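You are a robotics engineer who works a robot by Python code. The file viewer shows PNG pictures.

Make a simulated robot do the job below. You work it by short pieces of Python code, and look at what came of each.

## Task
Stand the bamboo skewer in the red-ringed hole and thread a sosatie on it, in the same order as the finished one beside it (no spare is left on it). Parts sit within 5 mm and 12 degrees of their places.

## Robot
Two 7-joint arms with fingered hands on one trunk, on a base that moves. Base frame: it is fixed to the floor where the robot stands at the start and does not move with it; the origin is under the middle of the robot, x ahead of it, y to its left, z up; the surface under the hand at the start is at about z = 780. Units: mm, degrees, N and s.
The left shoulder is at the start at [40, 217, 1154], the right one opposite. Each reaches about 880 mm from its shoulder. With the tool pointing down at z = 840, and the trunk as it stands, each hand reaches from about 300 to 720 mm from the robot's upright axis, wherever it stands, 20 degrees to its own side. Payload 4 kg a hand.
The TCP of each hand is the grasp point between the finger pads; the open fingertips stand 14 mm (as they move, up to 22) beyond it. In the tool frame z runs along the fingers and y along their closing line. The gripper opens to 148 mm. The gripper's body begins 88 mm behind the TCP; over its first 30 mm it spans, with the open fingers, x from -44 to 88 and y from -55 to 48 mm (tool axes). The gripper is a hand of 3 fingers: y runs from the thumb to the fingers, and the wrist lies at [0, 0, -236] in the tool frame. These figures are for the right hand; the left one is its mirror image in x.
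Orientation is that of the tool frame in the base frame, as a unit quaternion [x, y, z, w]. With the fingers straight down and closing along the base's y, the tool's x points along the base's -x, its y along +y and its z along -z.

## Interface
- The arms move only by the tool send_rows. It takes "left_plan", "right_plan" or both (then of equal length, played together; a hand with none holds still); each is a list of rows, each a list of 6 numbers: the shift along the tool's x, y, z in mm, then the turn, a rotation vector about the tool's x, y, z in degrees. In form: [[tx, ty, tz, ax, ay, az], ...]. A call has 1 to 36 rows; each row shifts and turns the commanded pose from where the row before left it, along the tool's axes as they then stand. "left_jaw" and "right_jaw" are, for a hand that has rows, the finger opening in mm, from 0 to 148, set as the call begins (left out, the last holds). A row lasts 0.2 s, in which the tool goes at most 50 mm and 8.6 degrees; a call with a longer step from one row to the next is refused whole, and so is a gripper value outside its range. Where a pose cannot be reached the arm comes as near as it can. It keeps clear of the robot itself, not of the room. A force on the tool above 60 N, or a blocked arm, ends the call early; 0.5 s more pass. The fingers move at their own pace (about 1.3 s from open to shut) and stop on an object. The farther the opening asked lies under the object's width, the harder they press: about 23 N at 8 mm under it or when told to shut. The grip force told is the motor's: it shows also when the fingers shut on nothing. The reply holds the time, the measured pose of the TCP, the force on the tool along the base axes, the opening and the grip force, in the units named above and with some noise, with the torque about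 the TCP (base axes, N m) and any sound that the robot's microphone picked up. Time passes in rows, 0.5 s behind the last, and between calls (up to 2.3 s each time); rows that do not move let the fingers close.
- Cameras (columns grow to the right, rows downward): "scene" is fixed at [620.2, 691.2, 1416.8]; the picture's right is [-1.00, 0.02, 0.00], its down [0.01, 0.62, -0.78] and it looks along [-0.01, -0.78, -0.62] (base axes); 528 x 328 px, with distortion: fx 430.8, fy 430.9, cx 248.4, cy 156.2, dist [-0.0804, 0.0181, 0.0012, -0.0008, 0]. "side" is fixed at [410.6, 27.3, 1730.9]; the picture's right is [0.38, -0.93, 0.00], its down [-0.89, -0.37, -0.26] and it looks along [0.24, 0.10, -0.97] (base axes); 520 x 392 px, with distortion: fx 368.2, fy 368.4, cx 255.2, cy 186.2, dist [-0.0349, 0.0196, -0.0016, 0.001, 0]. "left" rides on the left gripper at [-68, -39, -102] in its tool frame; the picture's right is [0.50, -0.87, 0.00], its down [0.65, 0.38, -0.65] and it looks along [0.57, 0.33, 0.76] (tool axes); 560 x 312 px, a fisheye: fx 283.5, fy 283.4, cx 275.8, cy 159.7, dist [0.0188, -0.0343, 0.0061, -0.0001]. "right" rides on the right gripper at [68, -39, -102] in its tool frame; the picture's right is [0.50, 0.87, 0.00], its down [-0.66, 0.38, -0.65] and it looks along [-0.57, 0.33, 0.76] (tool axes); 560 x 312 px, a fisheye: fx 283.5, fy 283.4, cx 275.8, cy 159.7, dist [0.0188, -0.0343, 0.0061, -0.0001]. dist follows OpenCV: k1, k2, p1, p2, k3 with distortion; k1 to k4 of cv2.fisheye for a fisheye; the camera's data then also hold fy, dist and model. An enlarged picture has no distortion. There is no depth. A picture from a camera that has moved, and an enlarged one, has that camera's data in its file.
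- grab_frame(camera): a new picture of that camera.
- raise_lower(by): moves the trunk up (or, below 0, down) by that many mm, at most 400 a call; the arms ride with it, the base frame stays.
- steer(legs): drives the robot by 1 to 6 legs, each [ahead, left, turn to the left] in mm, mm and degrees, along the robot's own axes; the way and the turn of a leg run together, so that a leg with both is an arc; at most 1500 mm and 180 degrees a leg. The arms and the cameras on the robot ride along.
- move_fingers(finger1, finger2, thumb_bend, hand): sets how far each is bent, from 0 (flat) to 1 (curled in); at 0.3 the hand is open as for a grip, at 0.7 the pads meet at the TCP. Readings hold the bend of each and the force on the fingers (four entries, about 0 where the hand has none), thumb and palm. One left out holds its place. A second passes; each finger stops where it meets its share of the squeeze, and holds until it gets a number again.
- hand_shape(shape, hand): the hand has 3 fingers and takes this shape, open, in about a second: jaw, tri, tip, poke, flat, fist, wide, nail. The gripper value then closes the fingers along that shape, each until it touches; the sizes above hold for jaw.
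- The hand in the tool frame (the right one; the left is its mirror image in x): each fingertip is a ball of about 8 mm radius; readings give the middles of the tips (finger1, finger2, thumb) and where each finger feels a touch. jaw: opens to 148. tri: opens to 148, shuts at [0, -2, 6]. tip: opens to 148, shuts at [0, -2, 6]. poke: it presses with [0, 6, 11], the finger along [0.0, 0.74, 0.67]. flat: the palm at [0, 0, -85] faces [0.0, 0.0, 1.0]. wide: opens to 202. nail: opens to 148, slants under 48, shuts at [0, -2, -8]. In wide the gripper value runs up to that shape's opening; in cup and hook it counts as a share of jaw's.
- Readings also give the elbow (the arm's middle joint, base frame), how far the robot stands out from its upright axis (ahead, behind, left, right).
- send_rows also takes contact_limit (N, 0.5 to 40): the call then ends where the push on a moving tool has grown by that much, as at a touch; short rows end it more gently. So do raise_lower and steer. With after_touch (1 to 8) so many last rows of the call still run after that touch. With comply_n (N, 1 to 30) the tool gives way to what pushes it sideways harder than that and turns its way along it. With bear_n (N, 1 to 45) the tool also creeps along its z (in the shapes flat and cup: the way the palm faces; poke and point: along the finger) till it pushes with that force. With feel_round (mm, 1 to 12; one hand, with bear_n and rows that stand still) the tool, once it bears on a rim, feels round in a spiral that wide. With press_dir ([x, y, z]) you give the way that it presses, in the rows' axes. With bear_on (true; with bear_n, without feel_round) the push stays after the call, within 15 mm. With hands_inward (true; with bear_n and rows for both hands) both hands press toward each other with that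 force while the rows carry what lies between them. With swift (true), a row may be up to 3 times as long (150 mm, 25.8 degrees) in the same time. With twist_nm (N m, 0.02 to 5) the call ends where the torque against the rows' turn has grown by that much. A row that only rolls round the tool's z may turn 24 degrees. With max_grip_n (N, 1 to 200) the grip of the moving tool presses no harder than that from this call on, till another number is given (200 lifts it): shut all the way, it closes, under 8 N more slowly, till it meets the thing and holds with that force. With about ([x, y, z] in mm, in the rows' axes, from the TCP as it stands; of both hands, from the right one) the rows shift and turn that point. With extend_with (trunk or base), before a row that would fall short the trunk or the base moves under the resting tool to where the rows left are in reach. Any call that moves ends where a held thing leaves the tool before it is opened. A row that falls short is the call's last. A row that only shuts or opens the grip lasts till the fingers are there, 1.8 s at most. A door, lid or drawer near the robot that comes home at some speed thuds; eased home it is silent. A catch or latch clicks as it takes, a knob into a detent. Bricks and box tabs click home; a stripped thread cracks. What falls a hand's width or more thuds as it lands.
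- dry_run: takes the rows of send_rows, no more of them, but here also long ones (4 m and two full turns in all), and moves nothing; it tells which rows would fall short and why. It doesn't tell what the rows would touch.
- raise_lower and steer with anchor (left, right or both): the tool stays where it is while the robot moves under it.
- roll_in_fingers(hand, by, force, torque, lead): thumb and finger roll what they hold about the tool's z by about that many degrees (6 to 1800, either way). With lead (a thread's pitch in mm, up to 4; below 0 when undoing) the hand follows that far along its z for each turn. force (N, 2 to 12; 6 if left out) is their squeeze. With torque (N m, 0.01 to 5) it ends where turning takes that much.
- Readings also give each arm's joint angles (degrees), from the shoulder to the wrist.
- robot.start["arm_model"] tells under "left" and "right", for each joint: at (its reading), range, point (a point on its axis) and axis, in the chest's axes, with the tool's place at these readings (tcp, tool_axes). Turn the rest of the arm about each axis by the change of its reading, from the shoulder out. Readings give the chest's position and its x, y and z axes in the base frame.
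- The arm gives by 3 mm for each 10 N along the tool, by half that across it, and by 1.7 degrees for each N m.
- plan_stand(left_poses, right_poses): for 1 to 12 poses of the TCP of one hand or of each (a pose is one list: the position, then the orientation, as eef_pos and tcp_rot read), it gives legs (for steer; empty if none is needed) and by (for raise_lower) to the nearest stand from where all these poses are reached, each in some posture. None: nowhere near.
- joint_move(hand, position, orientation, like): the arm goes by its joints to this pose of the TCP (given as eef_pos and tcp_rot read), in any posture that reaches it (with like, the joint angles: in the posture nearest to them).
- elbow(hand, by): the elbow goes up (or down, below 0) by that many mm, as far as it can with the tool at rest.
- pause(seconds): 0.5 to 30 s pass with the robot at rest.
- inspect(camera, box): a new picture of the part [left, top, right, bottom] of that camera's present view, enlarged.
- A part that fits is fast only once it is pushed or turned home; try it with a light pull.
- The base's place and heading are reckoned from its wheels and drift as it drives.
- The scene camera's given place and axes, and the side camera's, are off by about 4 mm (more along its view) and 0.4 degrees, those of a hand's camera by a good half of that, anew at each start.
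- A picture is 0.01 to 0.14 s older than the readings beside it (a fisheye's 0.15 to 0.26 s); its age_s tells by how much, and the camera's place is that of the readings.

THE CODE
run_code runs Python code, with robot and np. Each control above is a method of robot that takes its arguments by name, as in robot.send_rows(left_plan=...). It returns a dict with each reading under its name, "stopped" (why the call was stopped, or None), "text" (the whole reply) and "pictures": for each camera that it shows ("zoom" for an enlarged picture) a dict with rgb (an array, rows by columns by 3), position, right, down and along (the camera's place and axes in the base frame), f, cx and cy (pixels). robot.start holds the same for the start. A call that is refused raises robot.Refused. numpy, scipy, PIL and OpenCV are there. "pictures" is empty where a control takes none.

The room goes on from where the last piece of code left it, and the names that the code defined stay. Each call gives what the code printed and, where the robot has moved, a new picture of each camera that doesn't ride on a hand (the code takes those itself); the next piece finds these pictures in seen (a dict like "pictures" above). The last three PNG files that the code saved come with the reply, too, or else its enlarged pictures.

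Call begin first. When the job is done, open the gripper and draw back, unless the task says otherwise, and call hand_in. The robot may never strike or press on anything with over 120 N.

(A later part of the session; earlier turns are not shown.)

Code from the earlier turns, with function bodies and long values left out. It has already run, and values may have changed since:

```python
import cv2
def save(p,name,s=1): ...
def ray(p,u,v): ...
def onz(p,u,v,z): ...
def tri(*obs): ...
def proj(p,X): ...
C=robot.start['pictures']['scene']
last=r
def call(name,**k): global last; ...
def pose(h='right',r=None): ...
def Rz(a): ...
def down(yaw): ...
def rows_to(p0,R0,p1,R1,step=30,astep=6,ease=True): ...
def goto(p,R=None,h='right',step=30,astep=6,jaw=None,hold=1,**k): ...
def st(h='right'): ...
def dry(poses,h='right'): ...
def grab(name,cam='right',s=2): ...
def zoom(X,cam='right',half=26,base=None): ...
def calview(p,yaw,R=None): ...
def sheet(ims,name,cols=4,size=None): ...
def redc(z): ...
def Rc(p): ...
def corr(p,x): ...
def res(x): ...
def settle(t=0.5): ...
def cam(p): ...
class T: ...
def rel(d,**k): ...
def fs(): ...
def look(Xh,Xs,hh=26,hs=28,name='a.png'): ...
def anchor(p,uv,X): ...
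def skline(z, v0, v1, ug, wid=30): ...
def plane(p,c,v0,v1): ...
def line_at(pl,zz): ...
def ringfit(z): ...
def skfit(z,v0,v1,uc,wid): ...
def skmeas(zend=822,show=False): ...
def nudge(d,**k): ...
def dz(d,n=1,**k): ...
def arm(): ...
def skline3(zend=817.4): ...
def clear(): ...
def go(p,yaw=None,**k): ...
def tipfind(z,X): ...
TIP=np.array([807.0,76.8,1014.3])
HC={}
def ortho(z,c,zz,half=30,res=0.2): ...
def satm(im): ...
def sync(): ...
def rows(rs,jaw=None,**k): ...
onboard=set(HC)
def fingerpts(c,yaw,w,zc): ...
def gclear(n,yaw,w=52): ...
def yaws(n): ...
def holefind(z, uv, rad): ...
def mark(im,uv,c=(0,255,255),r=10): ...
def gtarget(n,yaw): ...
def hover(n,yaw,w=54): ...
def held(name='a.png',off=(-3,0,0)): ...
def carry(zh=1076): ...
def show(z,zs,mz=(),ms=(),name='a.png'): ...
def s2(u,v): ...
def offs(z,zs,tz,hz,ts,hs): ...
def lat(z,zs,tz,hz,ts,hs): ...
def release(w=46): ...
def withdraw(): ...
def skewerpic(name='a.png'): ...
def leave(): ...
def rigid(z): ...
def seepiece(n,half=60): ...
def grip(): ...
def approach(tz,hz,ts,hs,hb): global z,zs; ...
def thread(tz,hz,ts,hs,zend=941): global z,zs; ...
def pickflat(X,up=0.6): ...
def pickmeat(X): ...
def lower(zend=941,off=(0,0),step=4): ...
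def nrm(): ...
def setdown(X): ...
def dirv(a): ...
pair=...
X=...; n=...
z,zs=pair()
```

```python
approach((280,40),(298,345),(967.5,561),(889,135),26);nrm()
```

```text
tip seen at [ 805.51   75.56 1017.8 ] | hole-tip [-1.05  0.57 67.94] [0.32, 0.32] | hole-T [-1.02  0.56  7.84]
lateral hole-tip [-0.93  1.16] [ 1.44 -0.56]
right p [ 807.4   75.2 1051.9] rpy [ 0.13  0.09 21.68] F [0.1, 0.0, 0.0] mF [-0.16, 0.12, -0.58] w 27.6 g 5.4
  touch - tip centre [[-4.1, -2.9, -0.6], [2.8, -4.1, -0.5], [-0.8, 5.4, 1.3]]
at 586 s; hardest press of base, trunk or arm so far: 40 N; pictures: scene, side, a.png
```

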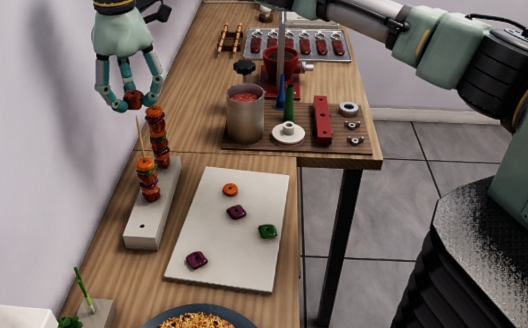

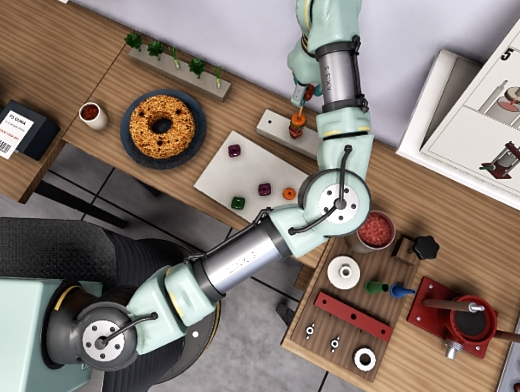

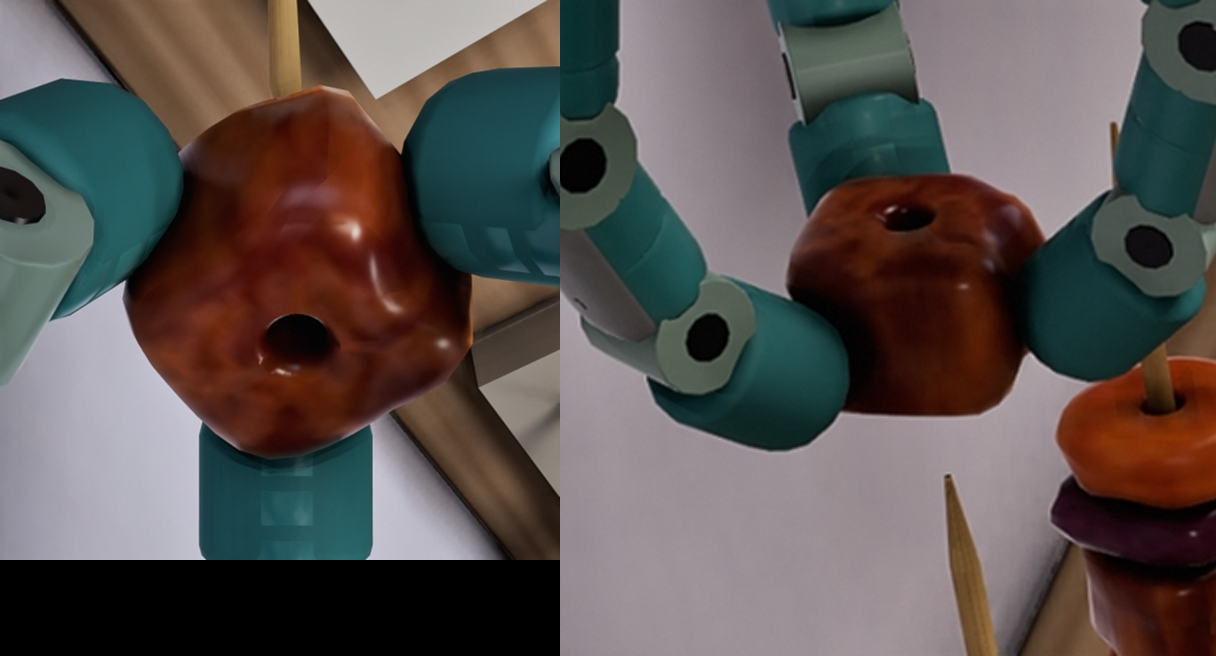

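```python
ok=thread((288,143),(298,344),(948,476),(908,216));nrm()
```

```text
lateral hole-tip [-1.22 -0.77] [ 0.53 -1.39]
right p [ 808.9   76.1 1038.9] rpy [ 0.2  -0.16 21.79] F [1.0, -0.6, -0.2] mF None w 29.2 g 5.8
right p [ 809.7   75.3 1004.5] rpy [ 0.23 -0.04 21.79] F [-0.6, 1.2, 0.4] mF [-0.16, -0.23, -0.24] w 28.8 g 6.2
  tips [[19.2, 9.8, 4.9], [-19.4, 10.8, 4.4], [-0.1, -20.6, 5.2]] ff [3.7, 5.7, 0.1, 0.1, 6.4, 0.0] {'right_touch': [[13.2, 7.4, 4.7], [-16.2, 6.6, 6.1], [-1.6, -16.3, 5.8]]}
  touch - tip centre [[-6.0, -2.4, -0.2], [3.2, -4.2, 1.7], [-1.5, 4.3, 0.6]]
at 594 s; hardest press of base, trunk or arm so far: 40 N; pictures: scene, side, a.png
```

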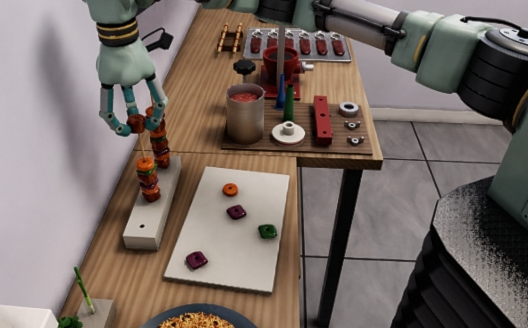

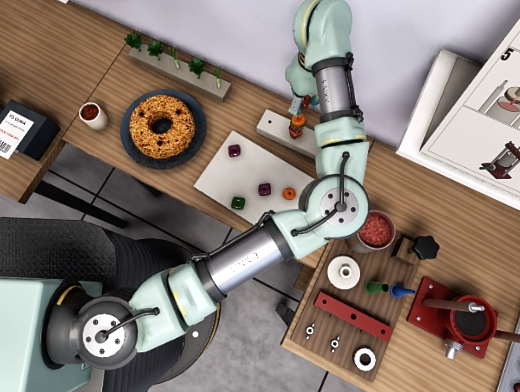

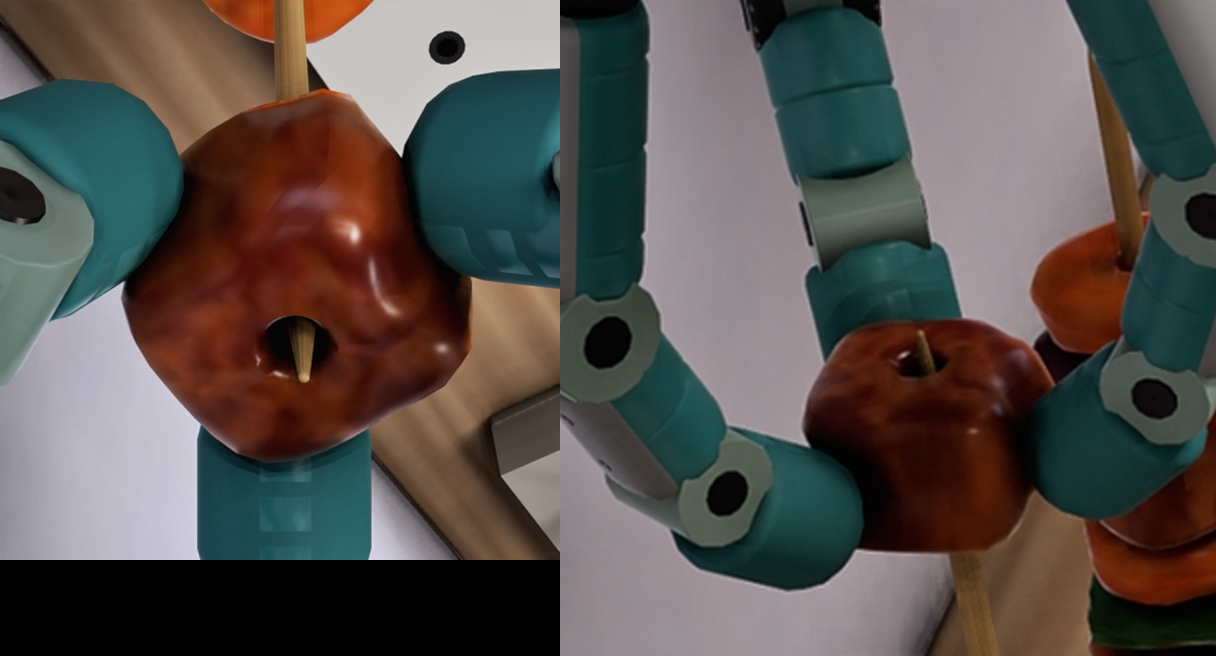

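```python
if lower(943,(-1.2,0.5)):
    release();withdraw();skewerpic('b.png');onboard.discard(n)
    leave();go([670,130,1040],hold=0)
    call('hand_shape',shape='nail',hand='right')
    n='onion1';yaw=16.1;CA=166
    c=HC[n][:2]+2*dirv(CA)
    go([c[0],c[1],890],yaw,jaw=48,hold=0,max_grip_n=200)
    go([c[0],c[1],818],yaw,step=10,hold=3,contact_limit=3);st();arm();fs()
    X,a=seepiece(n,60)
    sheet([a]+held(),'a.png',3)
```

```text
right p [808.5  75.  941.9] rpy [ 0.23 -0.04 21.68] F [-0.1, -0.8, -0.6] mF [0.28, -0.1, -0.49] w 28.8 g 6.0
  tips [[19.2, 9.8, 4.9], [-19.4, 10.8, 4.4], [-0.1, -20.6, 5.2]] ff [3.7, 5.6, 0.0, 0.1, 6.3, 0.0] {'right_touch': [[13.6, 7.5, 4.4], [-15.9, 6.1, 6.0], [-0.6, -16.2, 6.4]]}
  clear 108.94627657536095
right p [808.5  75.1 942. ] rpy [ 0.23 -0.04 21.68] F [0.2, 0.3, 0.2] mF [-0.08, 0.16, -0.16] w 44.8 g 0.0
  tips [[26.8, 15.0, 6.6], [-27.3, 14.7, 5.5], [-0.1, -31.8, 5.3]] ff [0.0, 0.0, 0.0, 0.0, 0.1, 0.1] {}
["right joints allow a turn about the tool's z of: [130.0, -240.0]", 'hardest press of base, trunk or arm so far: 40 N', 'stops so far: 1']
right p [ 809.8   74.1 1047.5] rpy [ 0.22 -0.04 21.9 ] F [-0.4, -0.5, -0.5] mF None w 44.8 g 0.0
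right p [706.9 211.  817. ] rpy [-0.02 -0.11 16.21] F [0.1, 0.7, -0.1] mF [0.23, 0.19, -0.26] w 48.4 g 0.1
  elbow [557.7, -27.1, 1080.4] chest [164.2, 380.8, 1150.6] [0.0033, 0.0013, 1.0] ['hardest press of base, trunk or arm so far: 40 N']
  tips [[27.3, 16.1, -8.0], [-28.4, 16.1, -8.2], [-0.1, -32.2, -7.7]] ff [0.0, 0.0, 0.1, 0.0, 0.0, 0.0] {}
onion1 seen at [710.78 209.16 803.78] survey [709.52 210.27 803.78] T [707.49 210.78 817.88]
at 615 s; hardest press of base, trunk or arm so far: 40 N; pictures: scene, side, b.png, a.png
```

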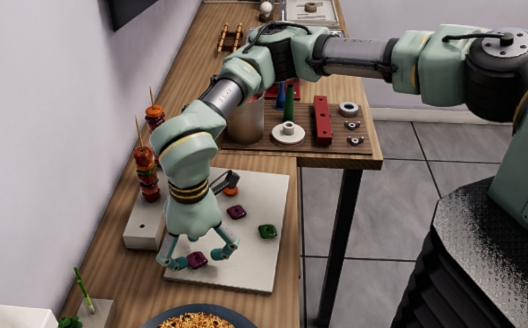

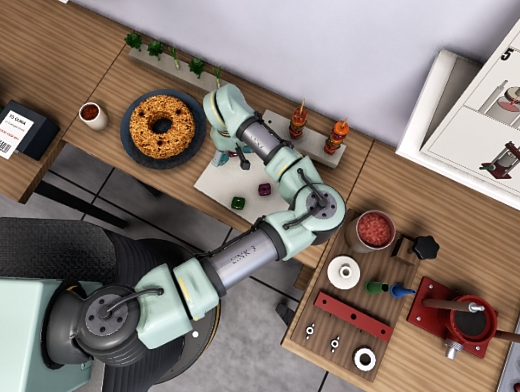

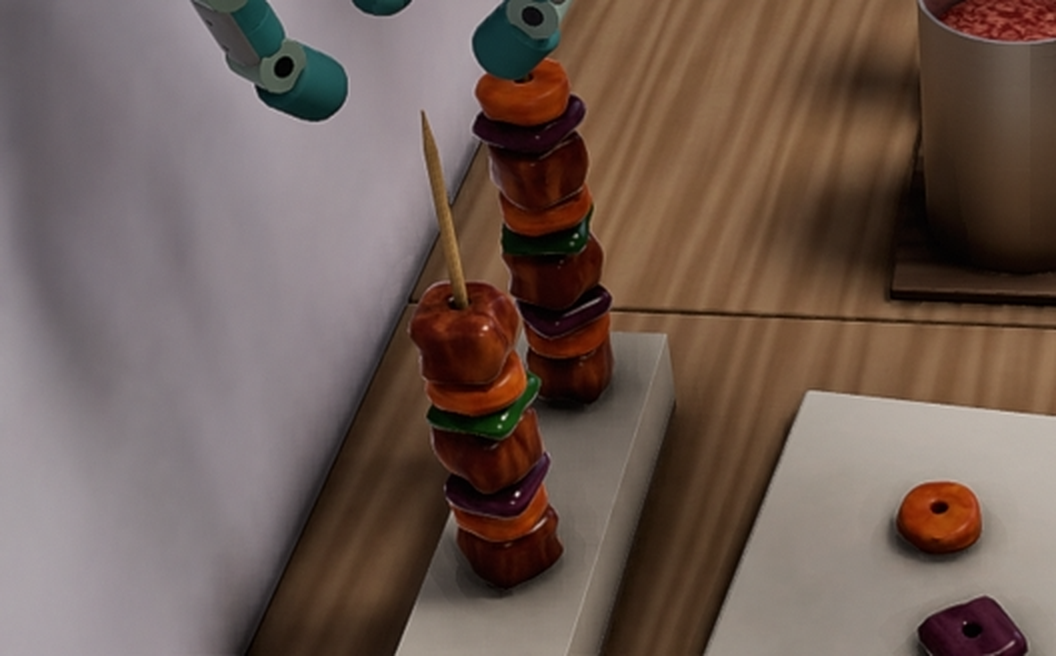

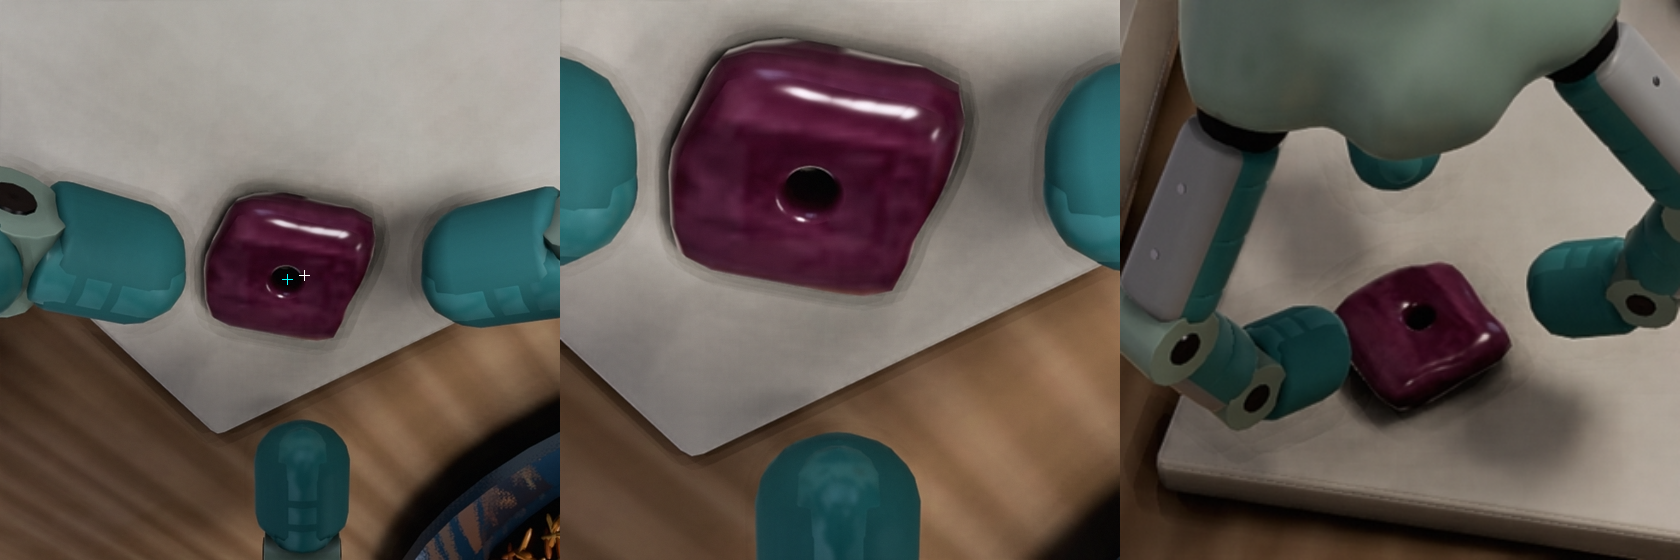

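```python
c=X[:2]+2*dirv(CA)
r=go([c[0],c[1],804],yaw,step=3,hold=2,contact_limit=2);st()
X,a=seepiece(n);c=X[:2]+2*dirv(CA);print(c-T.p[:2])
if not r['stopped'] and np.linalg.norm(c-T.p[:2])<2.5:
    r=go([(T.p[0]+c[0])/2,(T.p[1]+c[1])/2,789],yaw,step=1.2,hold=2,contact_limit=2);st();fs();nrm()
    if r['stopped'] and T.p[2]<795:
        rows([[0]*6]*4,bear_n=3);st();nrm()
        rows([[0]*6]*10,jaw=0,max_grip_n=5,bear_n=3);st();fs();nrm()
        i1=held()
        rel([0,0,10],step=3);st();fs();nrm()
        for i in range(4): settle(1.5);nrm()
        sheet(i1+held(),'a.png',2)
    else: sheet(held(),'a.png',2)
else: sheet([a]+held(),'a.png',3)
```

```text
right p [711.1 211.5 805.2] rpy [-0.02 -0.11 16.21] F [-0.7, 0.4, -0.3] mF [-0.09, -0.17, 0.01] w 48.4 g 0.0
onion1 seen at [709.73 208.92 803.78] survey [709.52 210.27 803.78] T [709.12 209.88 804.15]
[-1.33 -0.48]
STOPPED: stopped in row 15 (right hand): the force on the tool changed by as much as was asked; the commanded pose now lies on the row's line, as far along as the tool got
right p [707.8 210.6 792. ] rpy [-0.02 -0.11 16.21] F [0.7, -1.1, 0.9] mF None w 48.4 g 0.1
  tips [[28.2, 15.7, -9.6], [-28.4, 16.1, -8.2], [-0.1, -32.2, -7.7]] ff [0.2, 0.5, 0.1, 0.0, 0.2, 0.0] {'right_touch': [None, [-23.7, 15.1, 0.3], None]}
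  touch - tip centre [None, [4.7, -1.0, 8.5], None]
right p [708.  210.4 792.1] rpy [ 0.08 -0.24 16.21] F [0.2, -1.0, 3.0] mF [0.25, 0.14, 2.5] w 48.4 g 0.1
  touch - tip centre [[-4.7, -2.3, 7.1], [4.2, -1.6, 8.2], None]
right p [707.6 210.6 790.9] rpy [ 0.   0.  16.1] F [-0.6, -0.1, 3.8] mF [-0.37, -0.07, 2.48] w 33.5 g 5.3
  tips [[21.4, 12.5, -8.8], [-20.0, 11.8, -8.0], [-0.5, -24.3, -9.9]] ff [5.7, 3.7, 0.0, 0.1, 4.3, 0.0] {'right_touch': [[16.3, 9.2, -5.6], [-15.3, 9.0, -9.1], [1.0, -19.6, -7.1]]}
  touch - tip centre [[-5.1, -3.3, 3.2], [4.7, -2.8, -1.1], [1.5, 4.7, 2.8]]
right p [708.7 209.9 799.3] rpy [-0.02 -0.11 16.1 ] F [-0.2, -0.2, -0.5] mF [0.68, -0.05, -0.3] w 32.4 g 4.8
  tips [[21.4, 12.5, -8.8], [-21.3, 11.2, -9.0], [-0.5, -24.3, -9.9]] ff [3.4, 3.1, 0.1, 0.0, 3.6, 0.1] {'right_touch': [[16.3, 8.5, -8.9], [-15.4, 8.1, -8.6], [0.9, -18.0, -8.4]]}
  touch - tip centre [[-5.1, -4.0, -0.1], [5.9, -3.1, 0.4], [1.4, 6.3, 1.5]]
  touch - tip centre [[-5.2, -4.1, -0.4], [6.1, -3.4, -0.2], [1.2, 6.5, 1.6]]
  touch - tip centre [[-4.7, -3.3, -0.1], [5.7, -2.7, 0.0], [-0.2, 5.4, -0.7]]
  touch - tip centre [[-4.7, -3.7, -0.1], [5.9, -2.1, -0.7], [0.0, 5.9, -1.2]]
  touch - tip centre [[-4.5, -3.1, -0.3], [6.0, -2.4, -0.2], [0.7, 6.1, -0.6]]
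at 632 s; hardest press of base, trunk or arm so far: 40 N; pictures: scene, side, a.png
```

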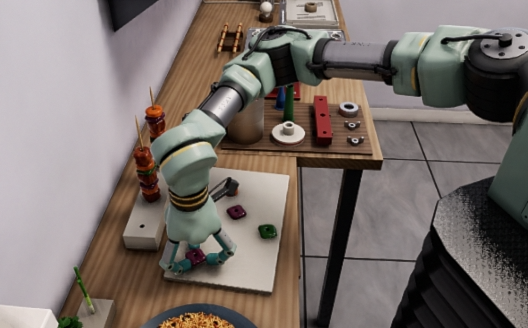

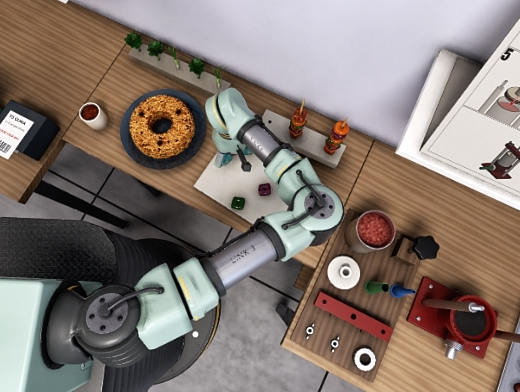

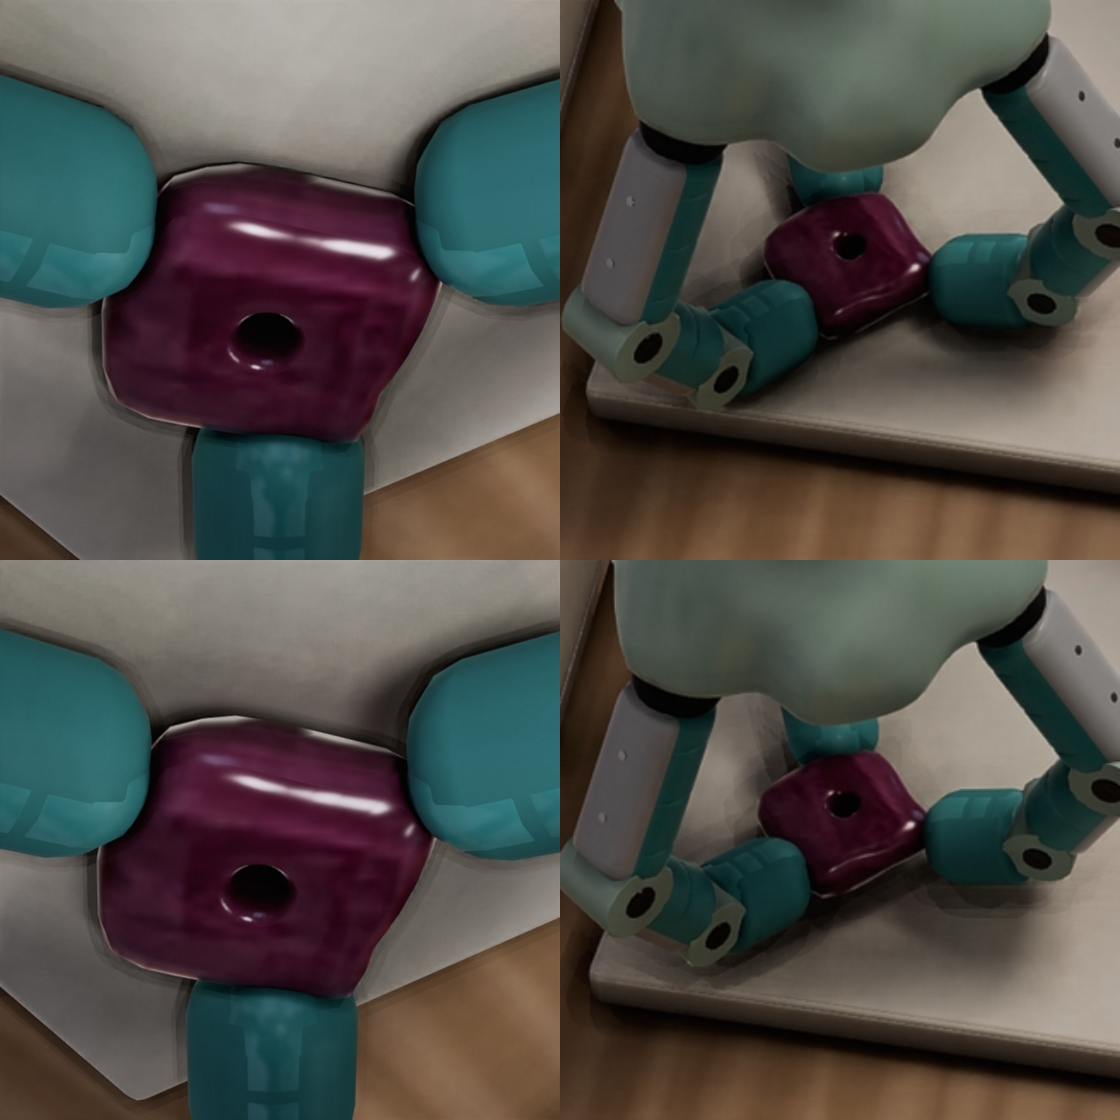

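```python
rel([0,0,30],step=8,hold=0)
carry(1058);nrm();z,zs=pair();show(z,zs);print(proj(z,TIP))
```

```text
right p [ 807.9   75.7 1058.2] rpy [-0.36 -0.05 21.79] F [-0.7, 0.3, -0.2] mF [0.0, 0.25, -0.02] w 32.7 g 3.1
  tips [[21.3, 11.7, -8.3], [-20.6, 11.2, -8.3], [0.9, -25.2, -9.4]] ff [2.4, 2.0, 0.1, 0.1, 2.1, 0.0] {'right_touch': [[15.2, 7.5, -7.7], [-14.7, 8.3, -8.1], [0.9, -18.0, -9.1]]}
  clear 118.24108112008658
  touch - tip centre [[-6.1, -4.2, 0.6], [5.9, -2.9, 0.2], [0.0, 7.2, 0.3]]
[[295.19 130.09]]
at 641 s; hardest press of base, trunk or arm so far: 40 N; pictures: scene, side, a.png
```

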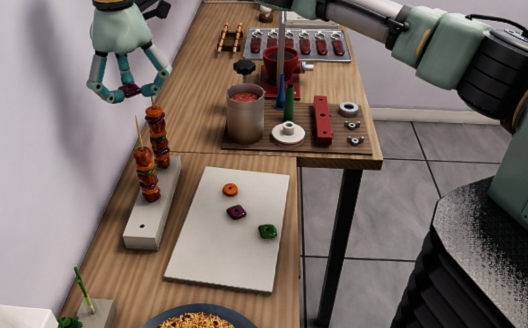

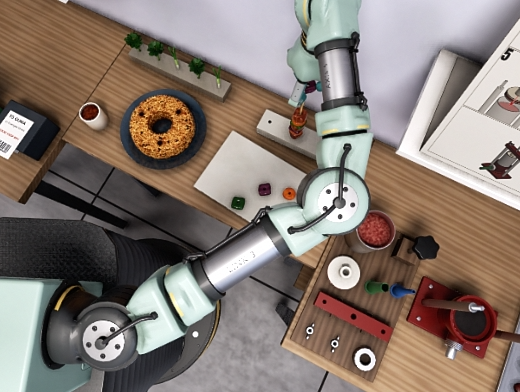

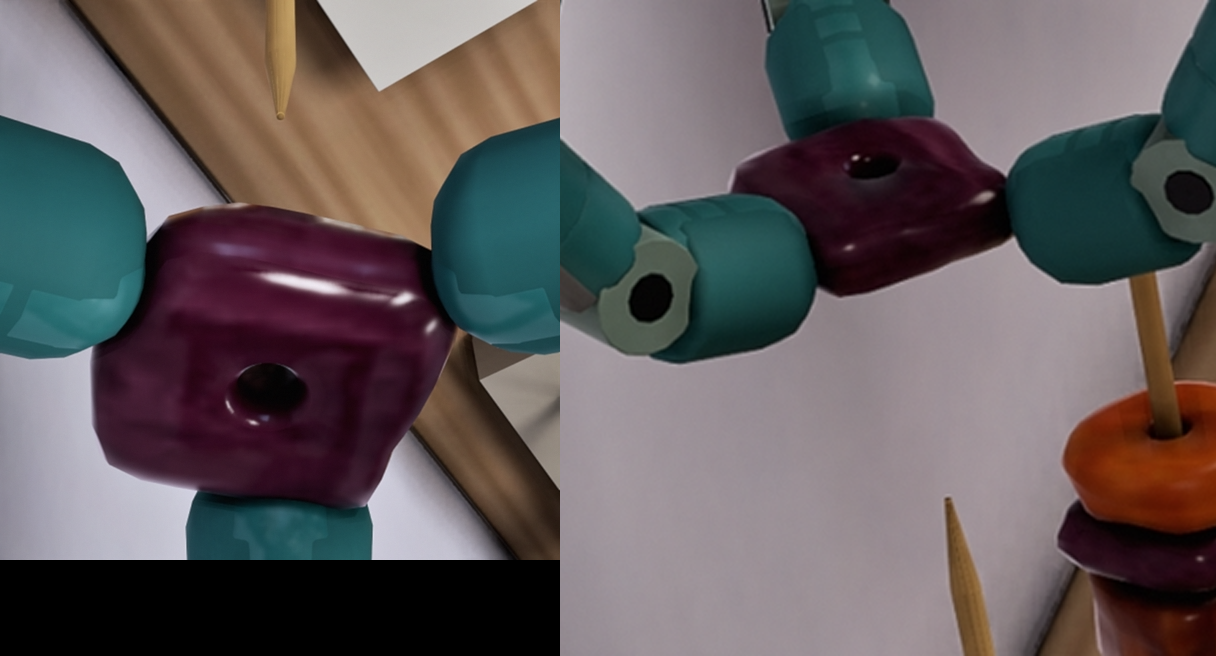

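```python
approach((280.5,116.5),(268,393),(948,499),(871,166),11.5);nrm()
```

```text
tip seen at [ 807.3   74.1 1017.8] | hole-tip [ 1.49 -0.23 53.41] [0.2, 0.2] | hole-T [ 1.31 -0.01 13.15]
lateral hole-tip [1.58 0.09] [-1.2   1.54]
right p [ 804.7   76.4 1032. ] rpy [-0.36 -0.05 21.79] F [1.0, -0.4, -0.7] mF [-0.31, 0.06, -0.12] w 32.5 g 4.7
  touch - tip centre [[-6.0, -3.6, -0.5], [6.4, -2.9, 0.1], [0.8, 6.2, 0.6]]
at 644 s; hardest press of base, trunk or arm so far: 40 N; pictures: scene, side, a.png
```

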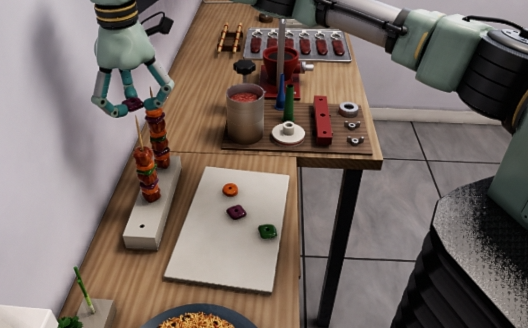

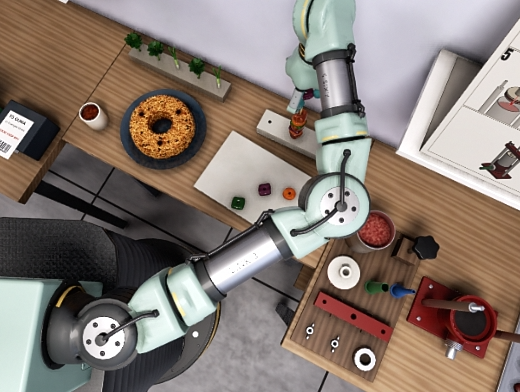

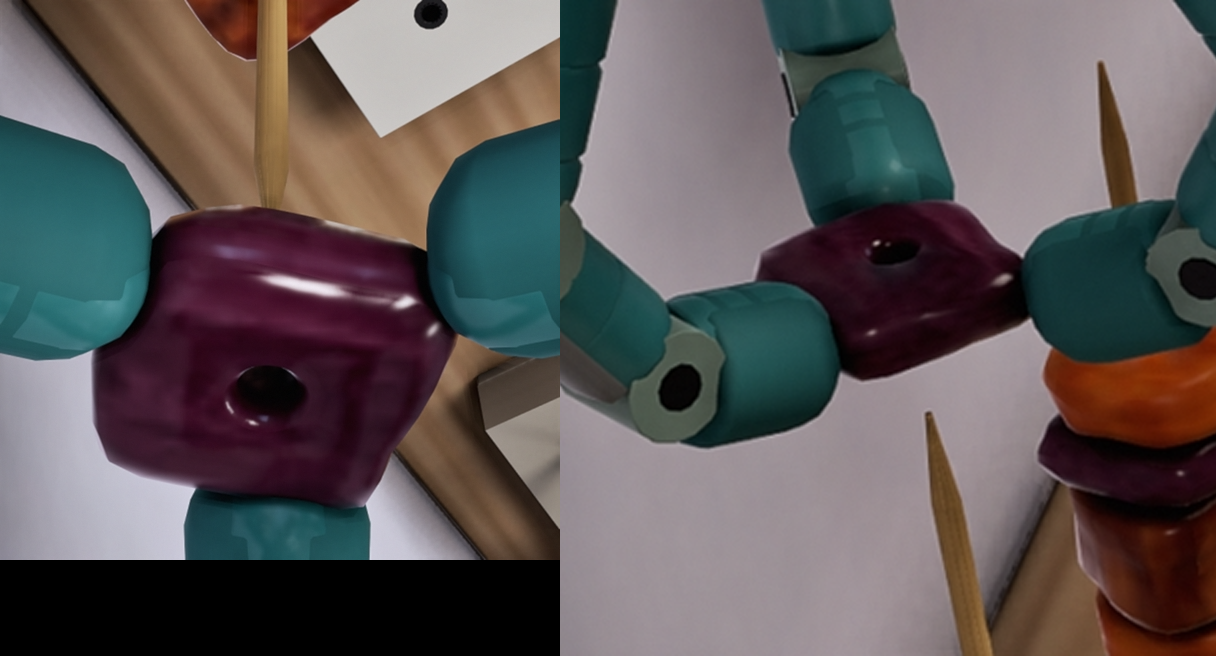

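```python
ok=thread((270,222),(268,395),(929,414),(892,251));nrm()
```

```text
lateral hole-tip [0.52 0.64] [-0.01  0.68]
right p [ 805.3   76.1 1017.7] rpy [-0.36 -0.05 21.79] F [0.2, 0.5, 0.6] mF None w 32.5 g 4.9
right p [805.5  75.4 998.4] rpy [-0.36 -0.05 21.79] F [0.4, -0.4, -0.7] mF [-0.04, -0.05, -0.37] w 32.8 g 5.1
  tips [[20.9, 11.2, -8.5], [-19.8, 9.9, -9.0], [0.0, -23.9, -7.7]] ff [3.2, 3.5, 0.1, 0.0, 3.8, 0.1] {'right_touch': [[16.0, 7.5, -8.9], [-14.5, 8.0, -8.7], [1.9, -18.0, -9.2]]}
  touch - tip centre [[-4.9, -3.7, -0.4], [5.3, -1.9, 0.3], [1.9, 5.9, -1.5]]
at 650 s; hardest press of base, trunk or arm so far: 40 N; pictures: scene, side, a.png
```

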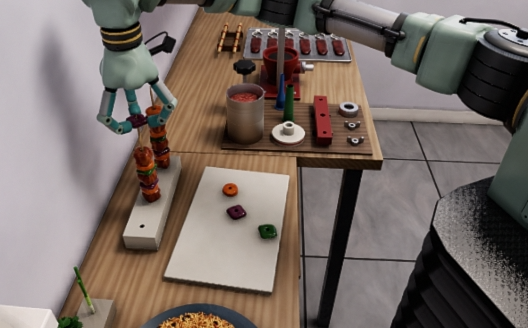

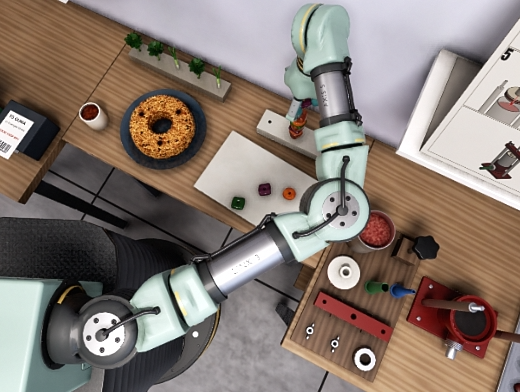

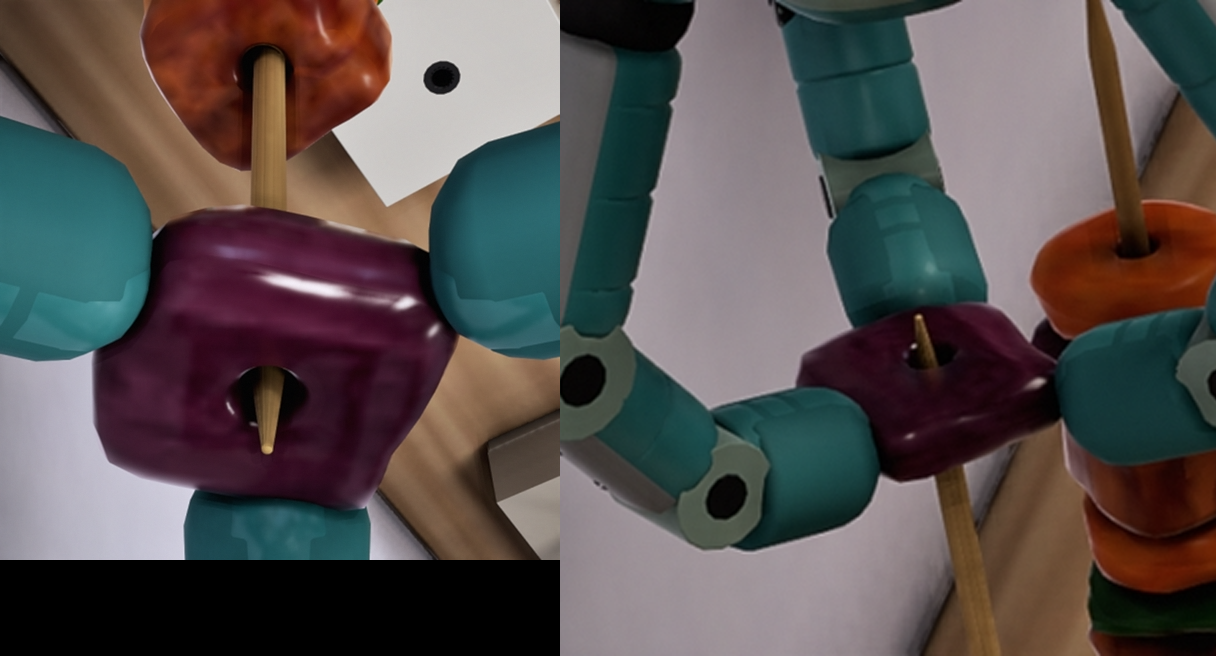

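```python
if lower(951,(1.5,0)):
    release(45);withdraw();skewerpic('b.png');onboard.discard(n)
    leave();go([660,90,1040],hold=0)
    call('hand_shape',shape='tip',hand='right')
    n='apr3';print(sorted(yaws(n),key=lambda t:-t[1])[:6]);yaw=10
    print(gclear(n,yaw))
    X=hover(n,yaw,w=50)
```

```text
right p [807.   75.3 950.4] rpy [-0.36 -0.05 21.79] F [0.5, -0.1, -0.3] mF [-0.11, 0.19, 0.1] w 32.8 g 4.7
  tips [[20.9, 11.2, -8.5], [-20.4, 10.6, -9.2], [0.3, -24.9, -8.7]] ff [3.7, 3.0, 0.0, 0.0, 3.6, 0.0] {'right_touch': [[15.4, 8.7, -8.6], [-15.0, 8.3, -8.9], [1.9, -18.3, -8.7]]}
  clear 113.369066709479
right p [807.   75.4 950.4] rpy [-0.36 -0.05 21.79] F [-0.3, 1.1, 0.3] mF [-0.12, -0.06, -0.15] w 47.2 g 0.1
  tips [[26.2, 15.0, -8.9], [-26.6, 15.5, -7.5], [-0.3, -31.4, -7.8]] ff [0.0, 0.0, 0.1, 0.0, 0.0, 0.1] {}
["right joints allow a turn about the tool's z of: [130.0, -240.0]", 'hardest press of base, trunk or arm so far: 40 N', 'stops so far: 1']
right p [ 805.2   75.4 1048. ] rpy [-0.36 -0.05 21.79] F [0.2, 0.7, -0.7] mF None w 47.2 g 0.1
[(15.0, 27.2), (10.0, 26.2), (20.0, 23.5), (5.0, 23.1), (0.0, 19.8), (25.0, 19.7)]
26.1670033804874
right p [654.6  31.6 828.3] rpy [ 0.01  0.11 10.21] F [-0.6, -0.5, -0.5] mF [0.12, 0.1, 0.02] w 50.3 g 0.1
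  elbow [441.4, -138.2, 1140.3] chest [165.4, 381.3, 1151.2] [0.0028, 0.0005, 1.0] ['hardest press of base, trunk or arm so far: 40 N']
apr3 seen at [656.16  30.59 804.36] survey [655.44  31.21 804.36] T [655.34  31.26 828.35]
at 669 s; hardest press of base, trunk or arm so far: 40 N; pictures: scene, side, b.png, a.png
```

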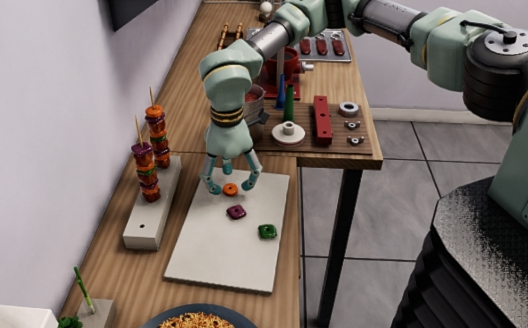

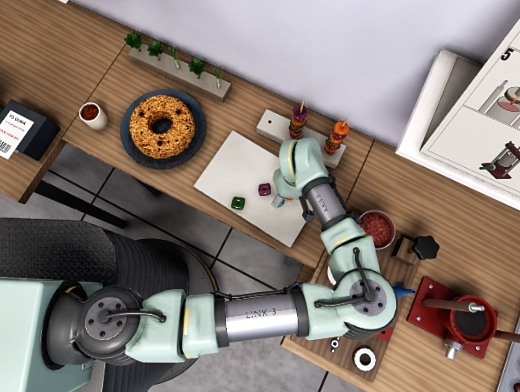

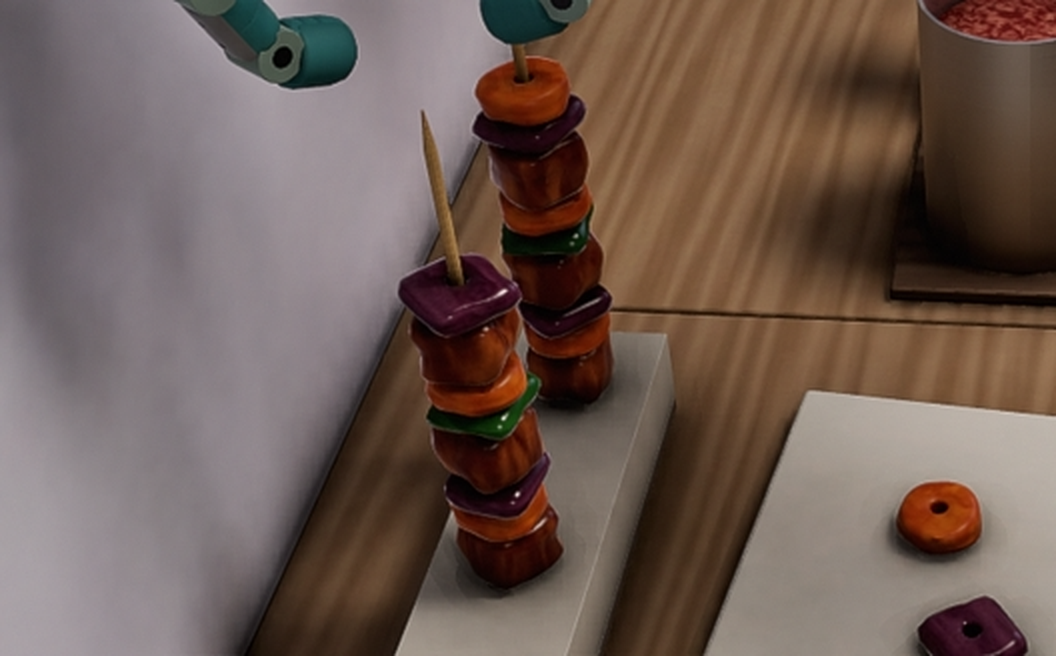

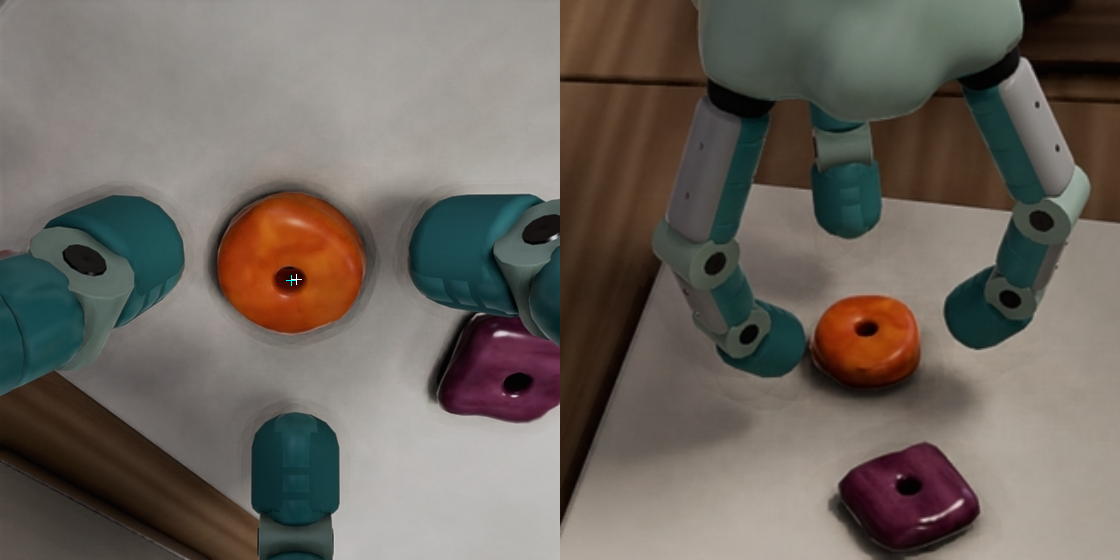

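```python
if pickflat(X,up=0.2):
    ts=[]
    for i in range(3):
        settle(0.7);nrm();ts.append(np.array(last['right_touch'])-np.array(last['right_fingertips']))
    if np.mean(ts,0)[:,2].max()<1.2:
        go([660,75,860],step=15,hold=0)
        carry(1068);nrm();z,zs=pair();show(z,zs,name='b.png');print(proj(z,TIP))
```

```text
right p [655.3  30.4 812.6] rpy [ 0.01  0.11 10.21] F [-0.1, -0.3, 0.3] mF [-0.47, -0.53, -0.06] w 50.3 g 0.1
apr3 seen at [655.33  30.88 804.36] survey [655.44  31.21 804.36] T [656.05  30.57 812.08]
STOPPED: stopped in row 10 (right hand): the force on the tool changed by as much as was asked; the commanded pose now lies on the row's line, as far along as the tool got
right p [656.   31.1 806.4] rpy [ 0.01  0.11 10.21] F [-0.9, 0.2, 0.6] mF None w 50.9 g 0.1
  tips [[29.1, 16.1, 5.6], [-28.7, 16.9, 6.1], [-0.5, -33.0, 4.7]] ff [0.3, 0.7, 0.1, 0.1, 0.0, 0.0] {'right_touch': [None, [-28.4, 15.4, 14.5], None]}
right p [655.4  33.2 807.8] rpy [ 0.11 -0.01 10.21] F [0.3, 0.5, 1.8] mF None w 50.2 g 0.0
right p [655.5  33.1 807.4] rpy [ 0.01  0.11 10.21] F [0.6, -0.2, -0.4] mF [0.11, -0.11, 0.21] w 29.1 g 5.6
  tips [[19.9, 12.2, 6.0], [-18.7, 10.7, 6.0], [-0.1, -20.1, 4.9]] ff [4.8, 4.3, 0.1, 0.0, 4.3, 0.0] {'right_touch': [[15.1, 7.9, 5.6], [-12.9, 9.7, 6.4], [0.9, -14.9, 6.5]]}
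right p [655.4  30.9 832.5] rpy [ 0.01  0.11 10.21] F [0.1, -0.8, 0.2] mF [0.08, 0.2, 0.05] w 29.0 g 6.5
  tips [[19.9, 12.2, 6.0], [-17.9, 11.2, 5.6], [-0.1, -20.1, 4.9]] ff [5.4, 4.6, 0.1, 0.0, 4.2, 0.0] {'right_touch': [[16.4, 8.1, 6.3], [-12.1, 9.8, 5.9], [1.4, -15.4, 6.0]]}
  touch - tip centre [[-3.9, -4.5, 0.4], [5.6, -0.4, -0.1], [0.9, 4.2, 0.7]]
  touch - tip centre [[-4.1, -4.0, 0.3], [5.7, -1.4, 0.3], [0.9, 5.7, 0.4]]
  touch - tip centre [[-3.9, -4.3, -0.2], [6.0, -0.4, 0.6], [1.2, 5.4, 2.3]]
right p [ 807.7   76.1 1068. ] rpy [-0.2  -0.43 22.26] F [0.1, 0.7, -0.1] mF [-0.07, 0.34, -0.1] w 29.5 g 6.0
  tips [[19.9, 12.0, 5.0], [-17.5, 10.7, 5.3], [-0.1, -20.1, 4.9]] ff [5.9, 4.4, 0.0, 0.0, 4.2, 0.0] {'right_touch': [[15.3, 7.9, 4.9], [-12.7, 10.5, 5.4], [0.6, -15.7, 5.2]]}
  clear 119.99371819273799
  touch - tip centre [[-4.6, -4.1, -0.1], [4.8, -0.2, 0.1], [0.7, 4.4, 0.3]]
[[284.49  70.3 ]]
at 691 s; hardest press of base, trunk or arm so far: 40 N; pictures: scene, side, a.png, b.png
```

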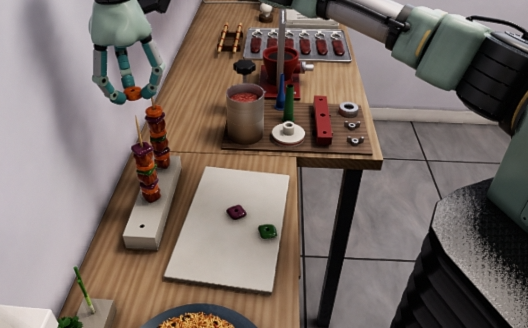

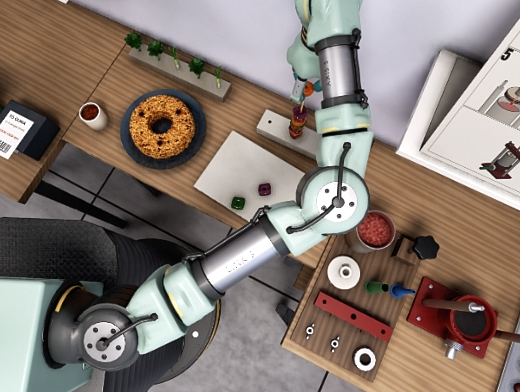

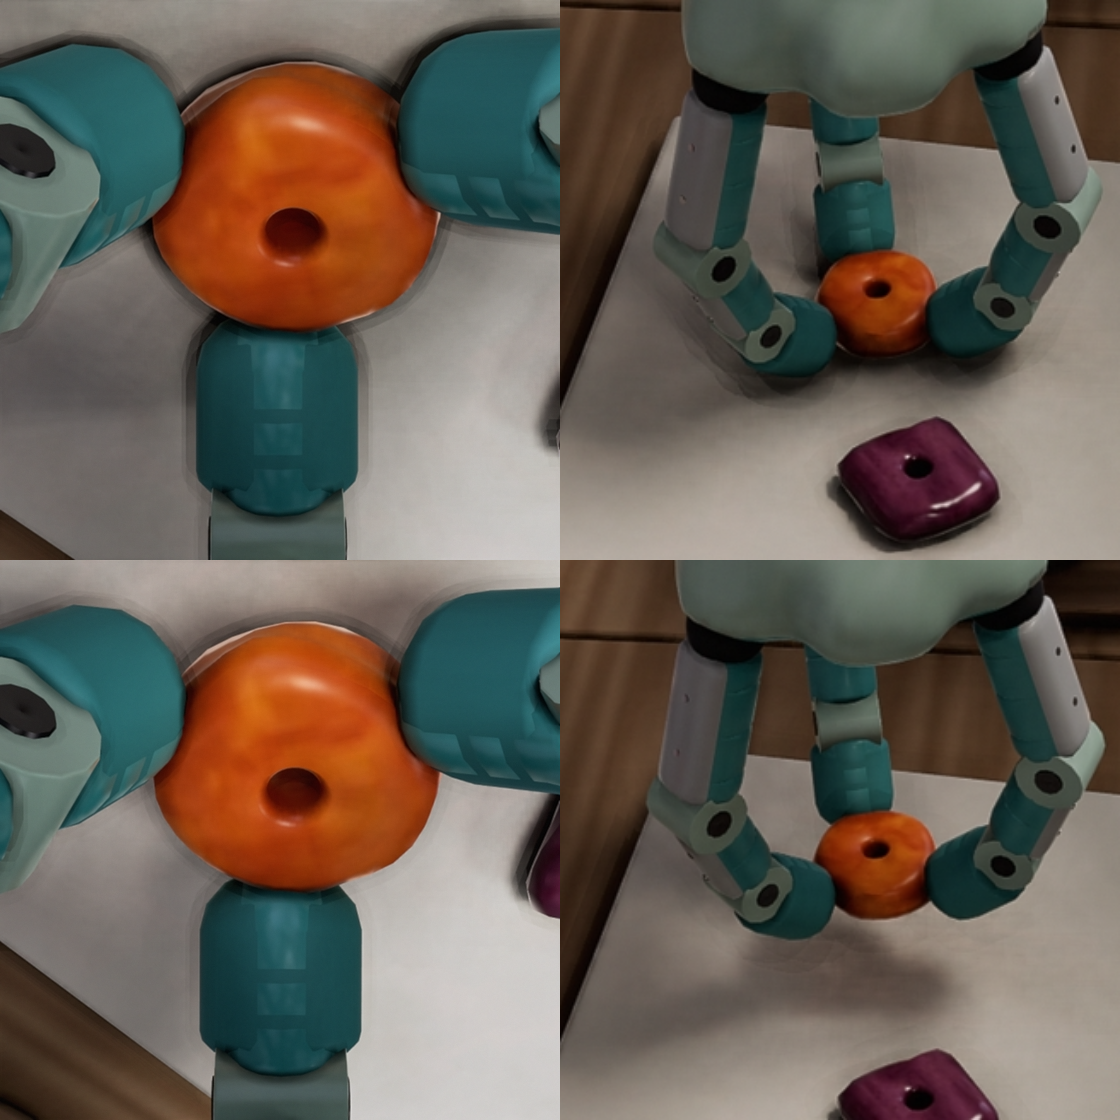

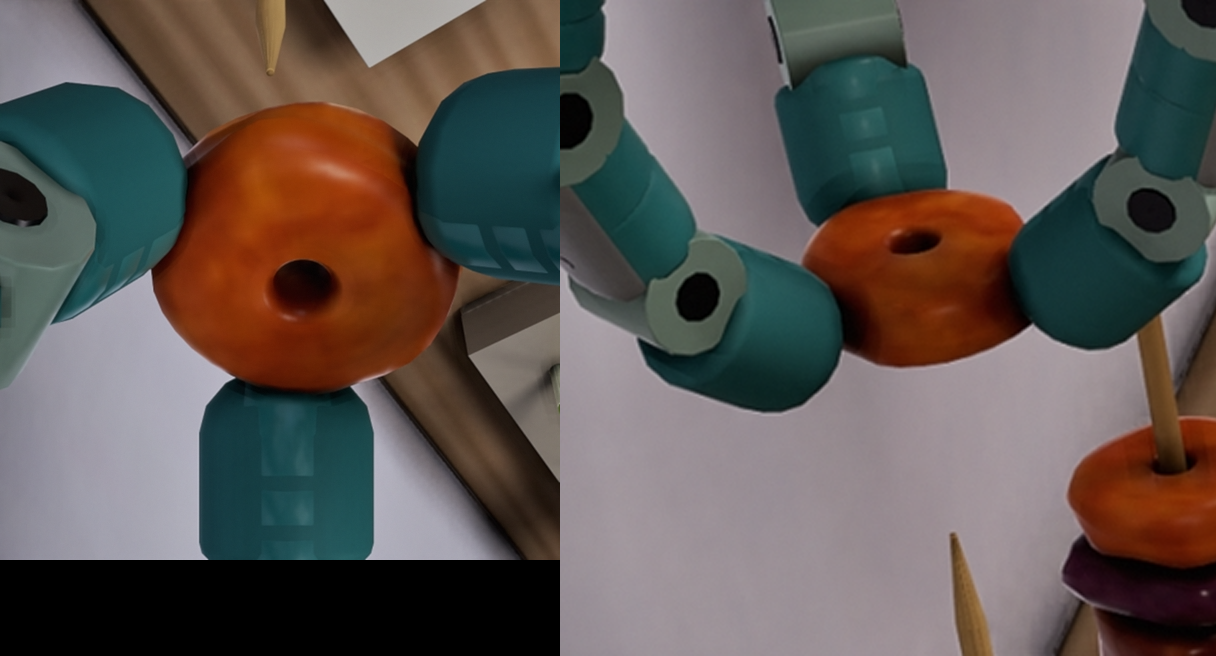

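```python
approach((269.5,72),(303,288),(953,535),(913,241),12.5);nrm()
```

```text
tip seen at [ 808.75   75.77 1017.8 ] | hole-tip [-3.09  2.02 48.85] [0.13, 0.13] | hole-T [-3.21  2.17 -1.31]
lateral hole-tip [-3.05  2.23] [ 3.77 -2.29]
right p [ 811.7   74.  1048. ] rpy [-0.2  -0.43 22.26] F [-0.1, -0.7, 0.9] mF [0.18, 0.05, 0.05] w 29.7 g 5.8
  touch - tip centre [[-4.0, -3.7, -0.2], [4.2, -0.8, -0.9], [1.1, 4.6, 0.7]]
at 693 s; hardest press of base, trunk or arm so far: 40 N; pictures: scene, side, a.png
```

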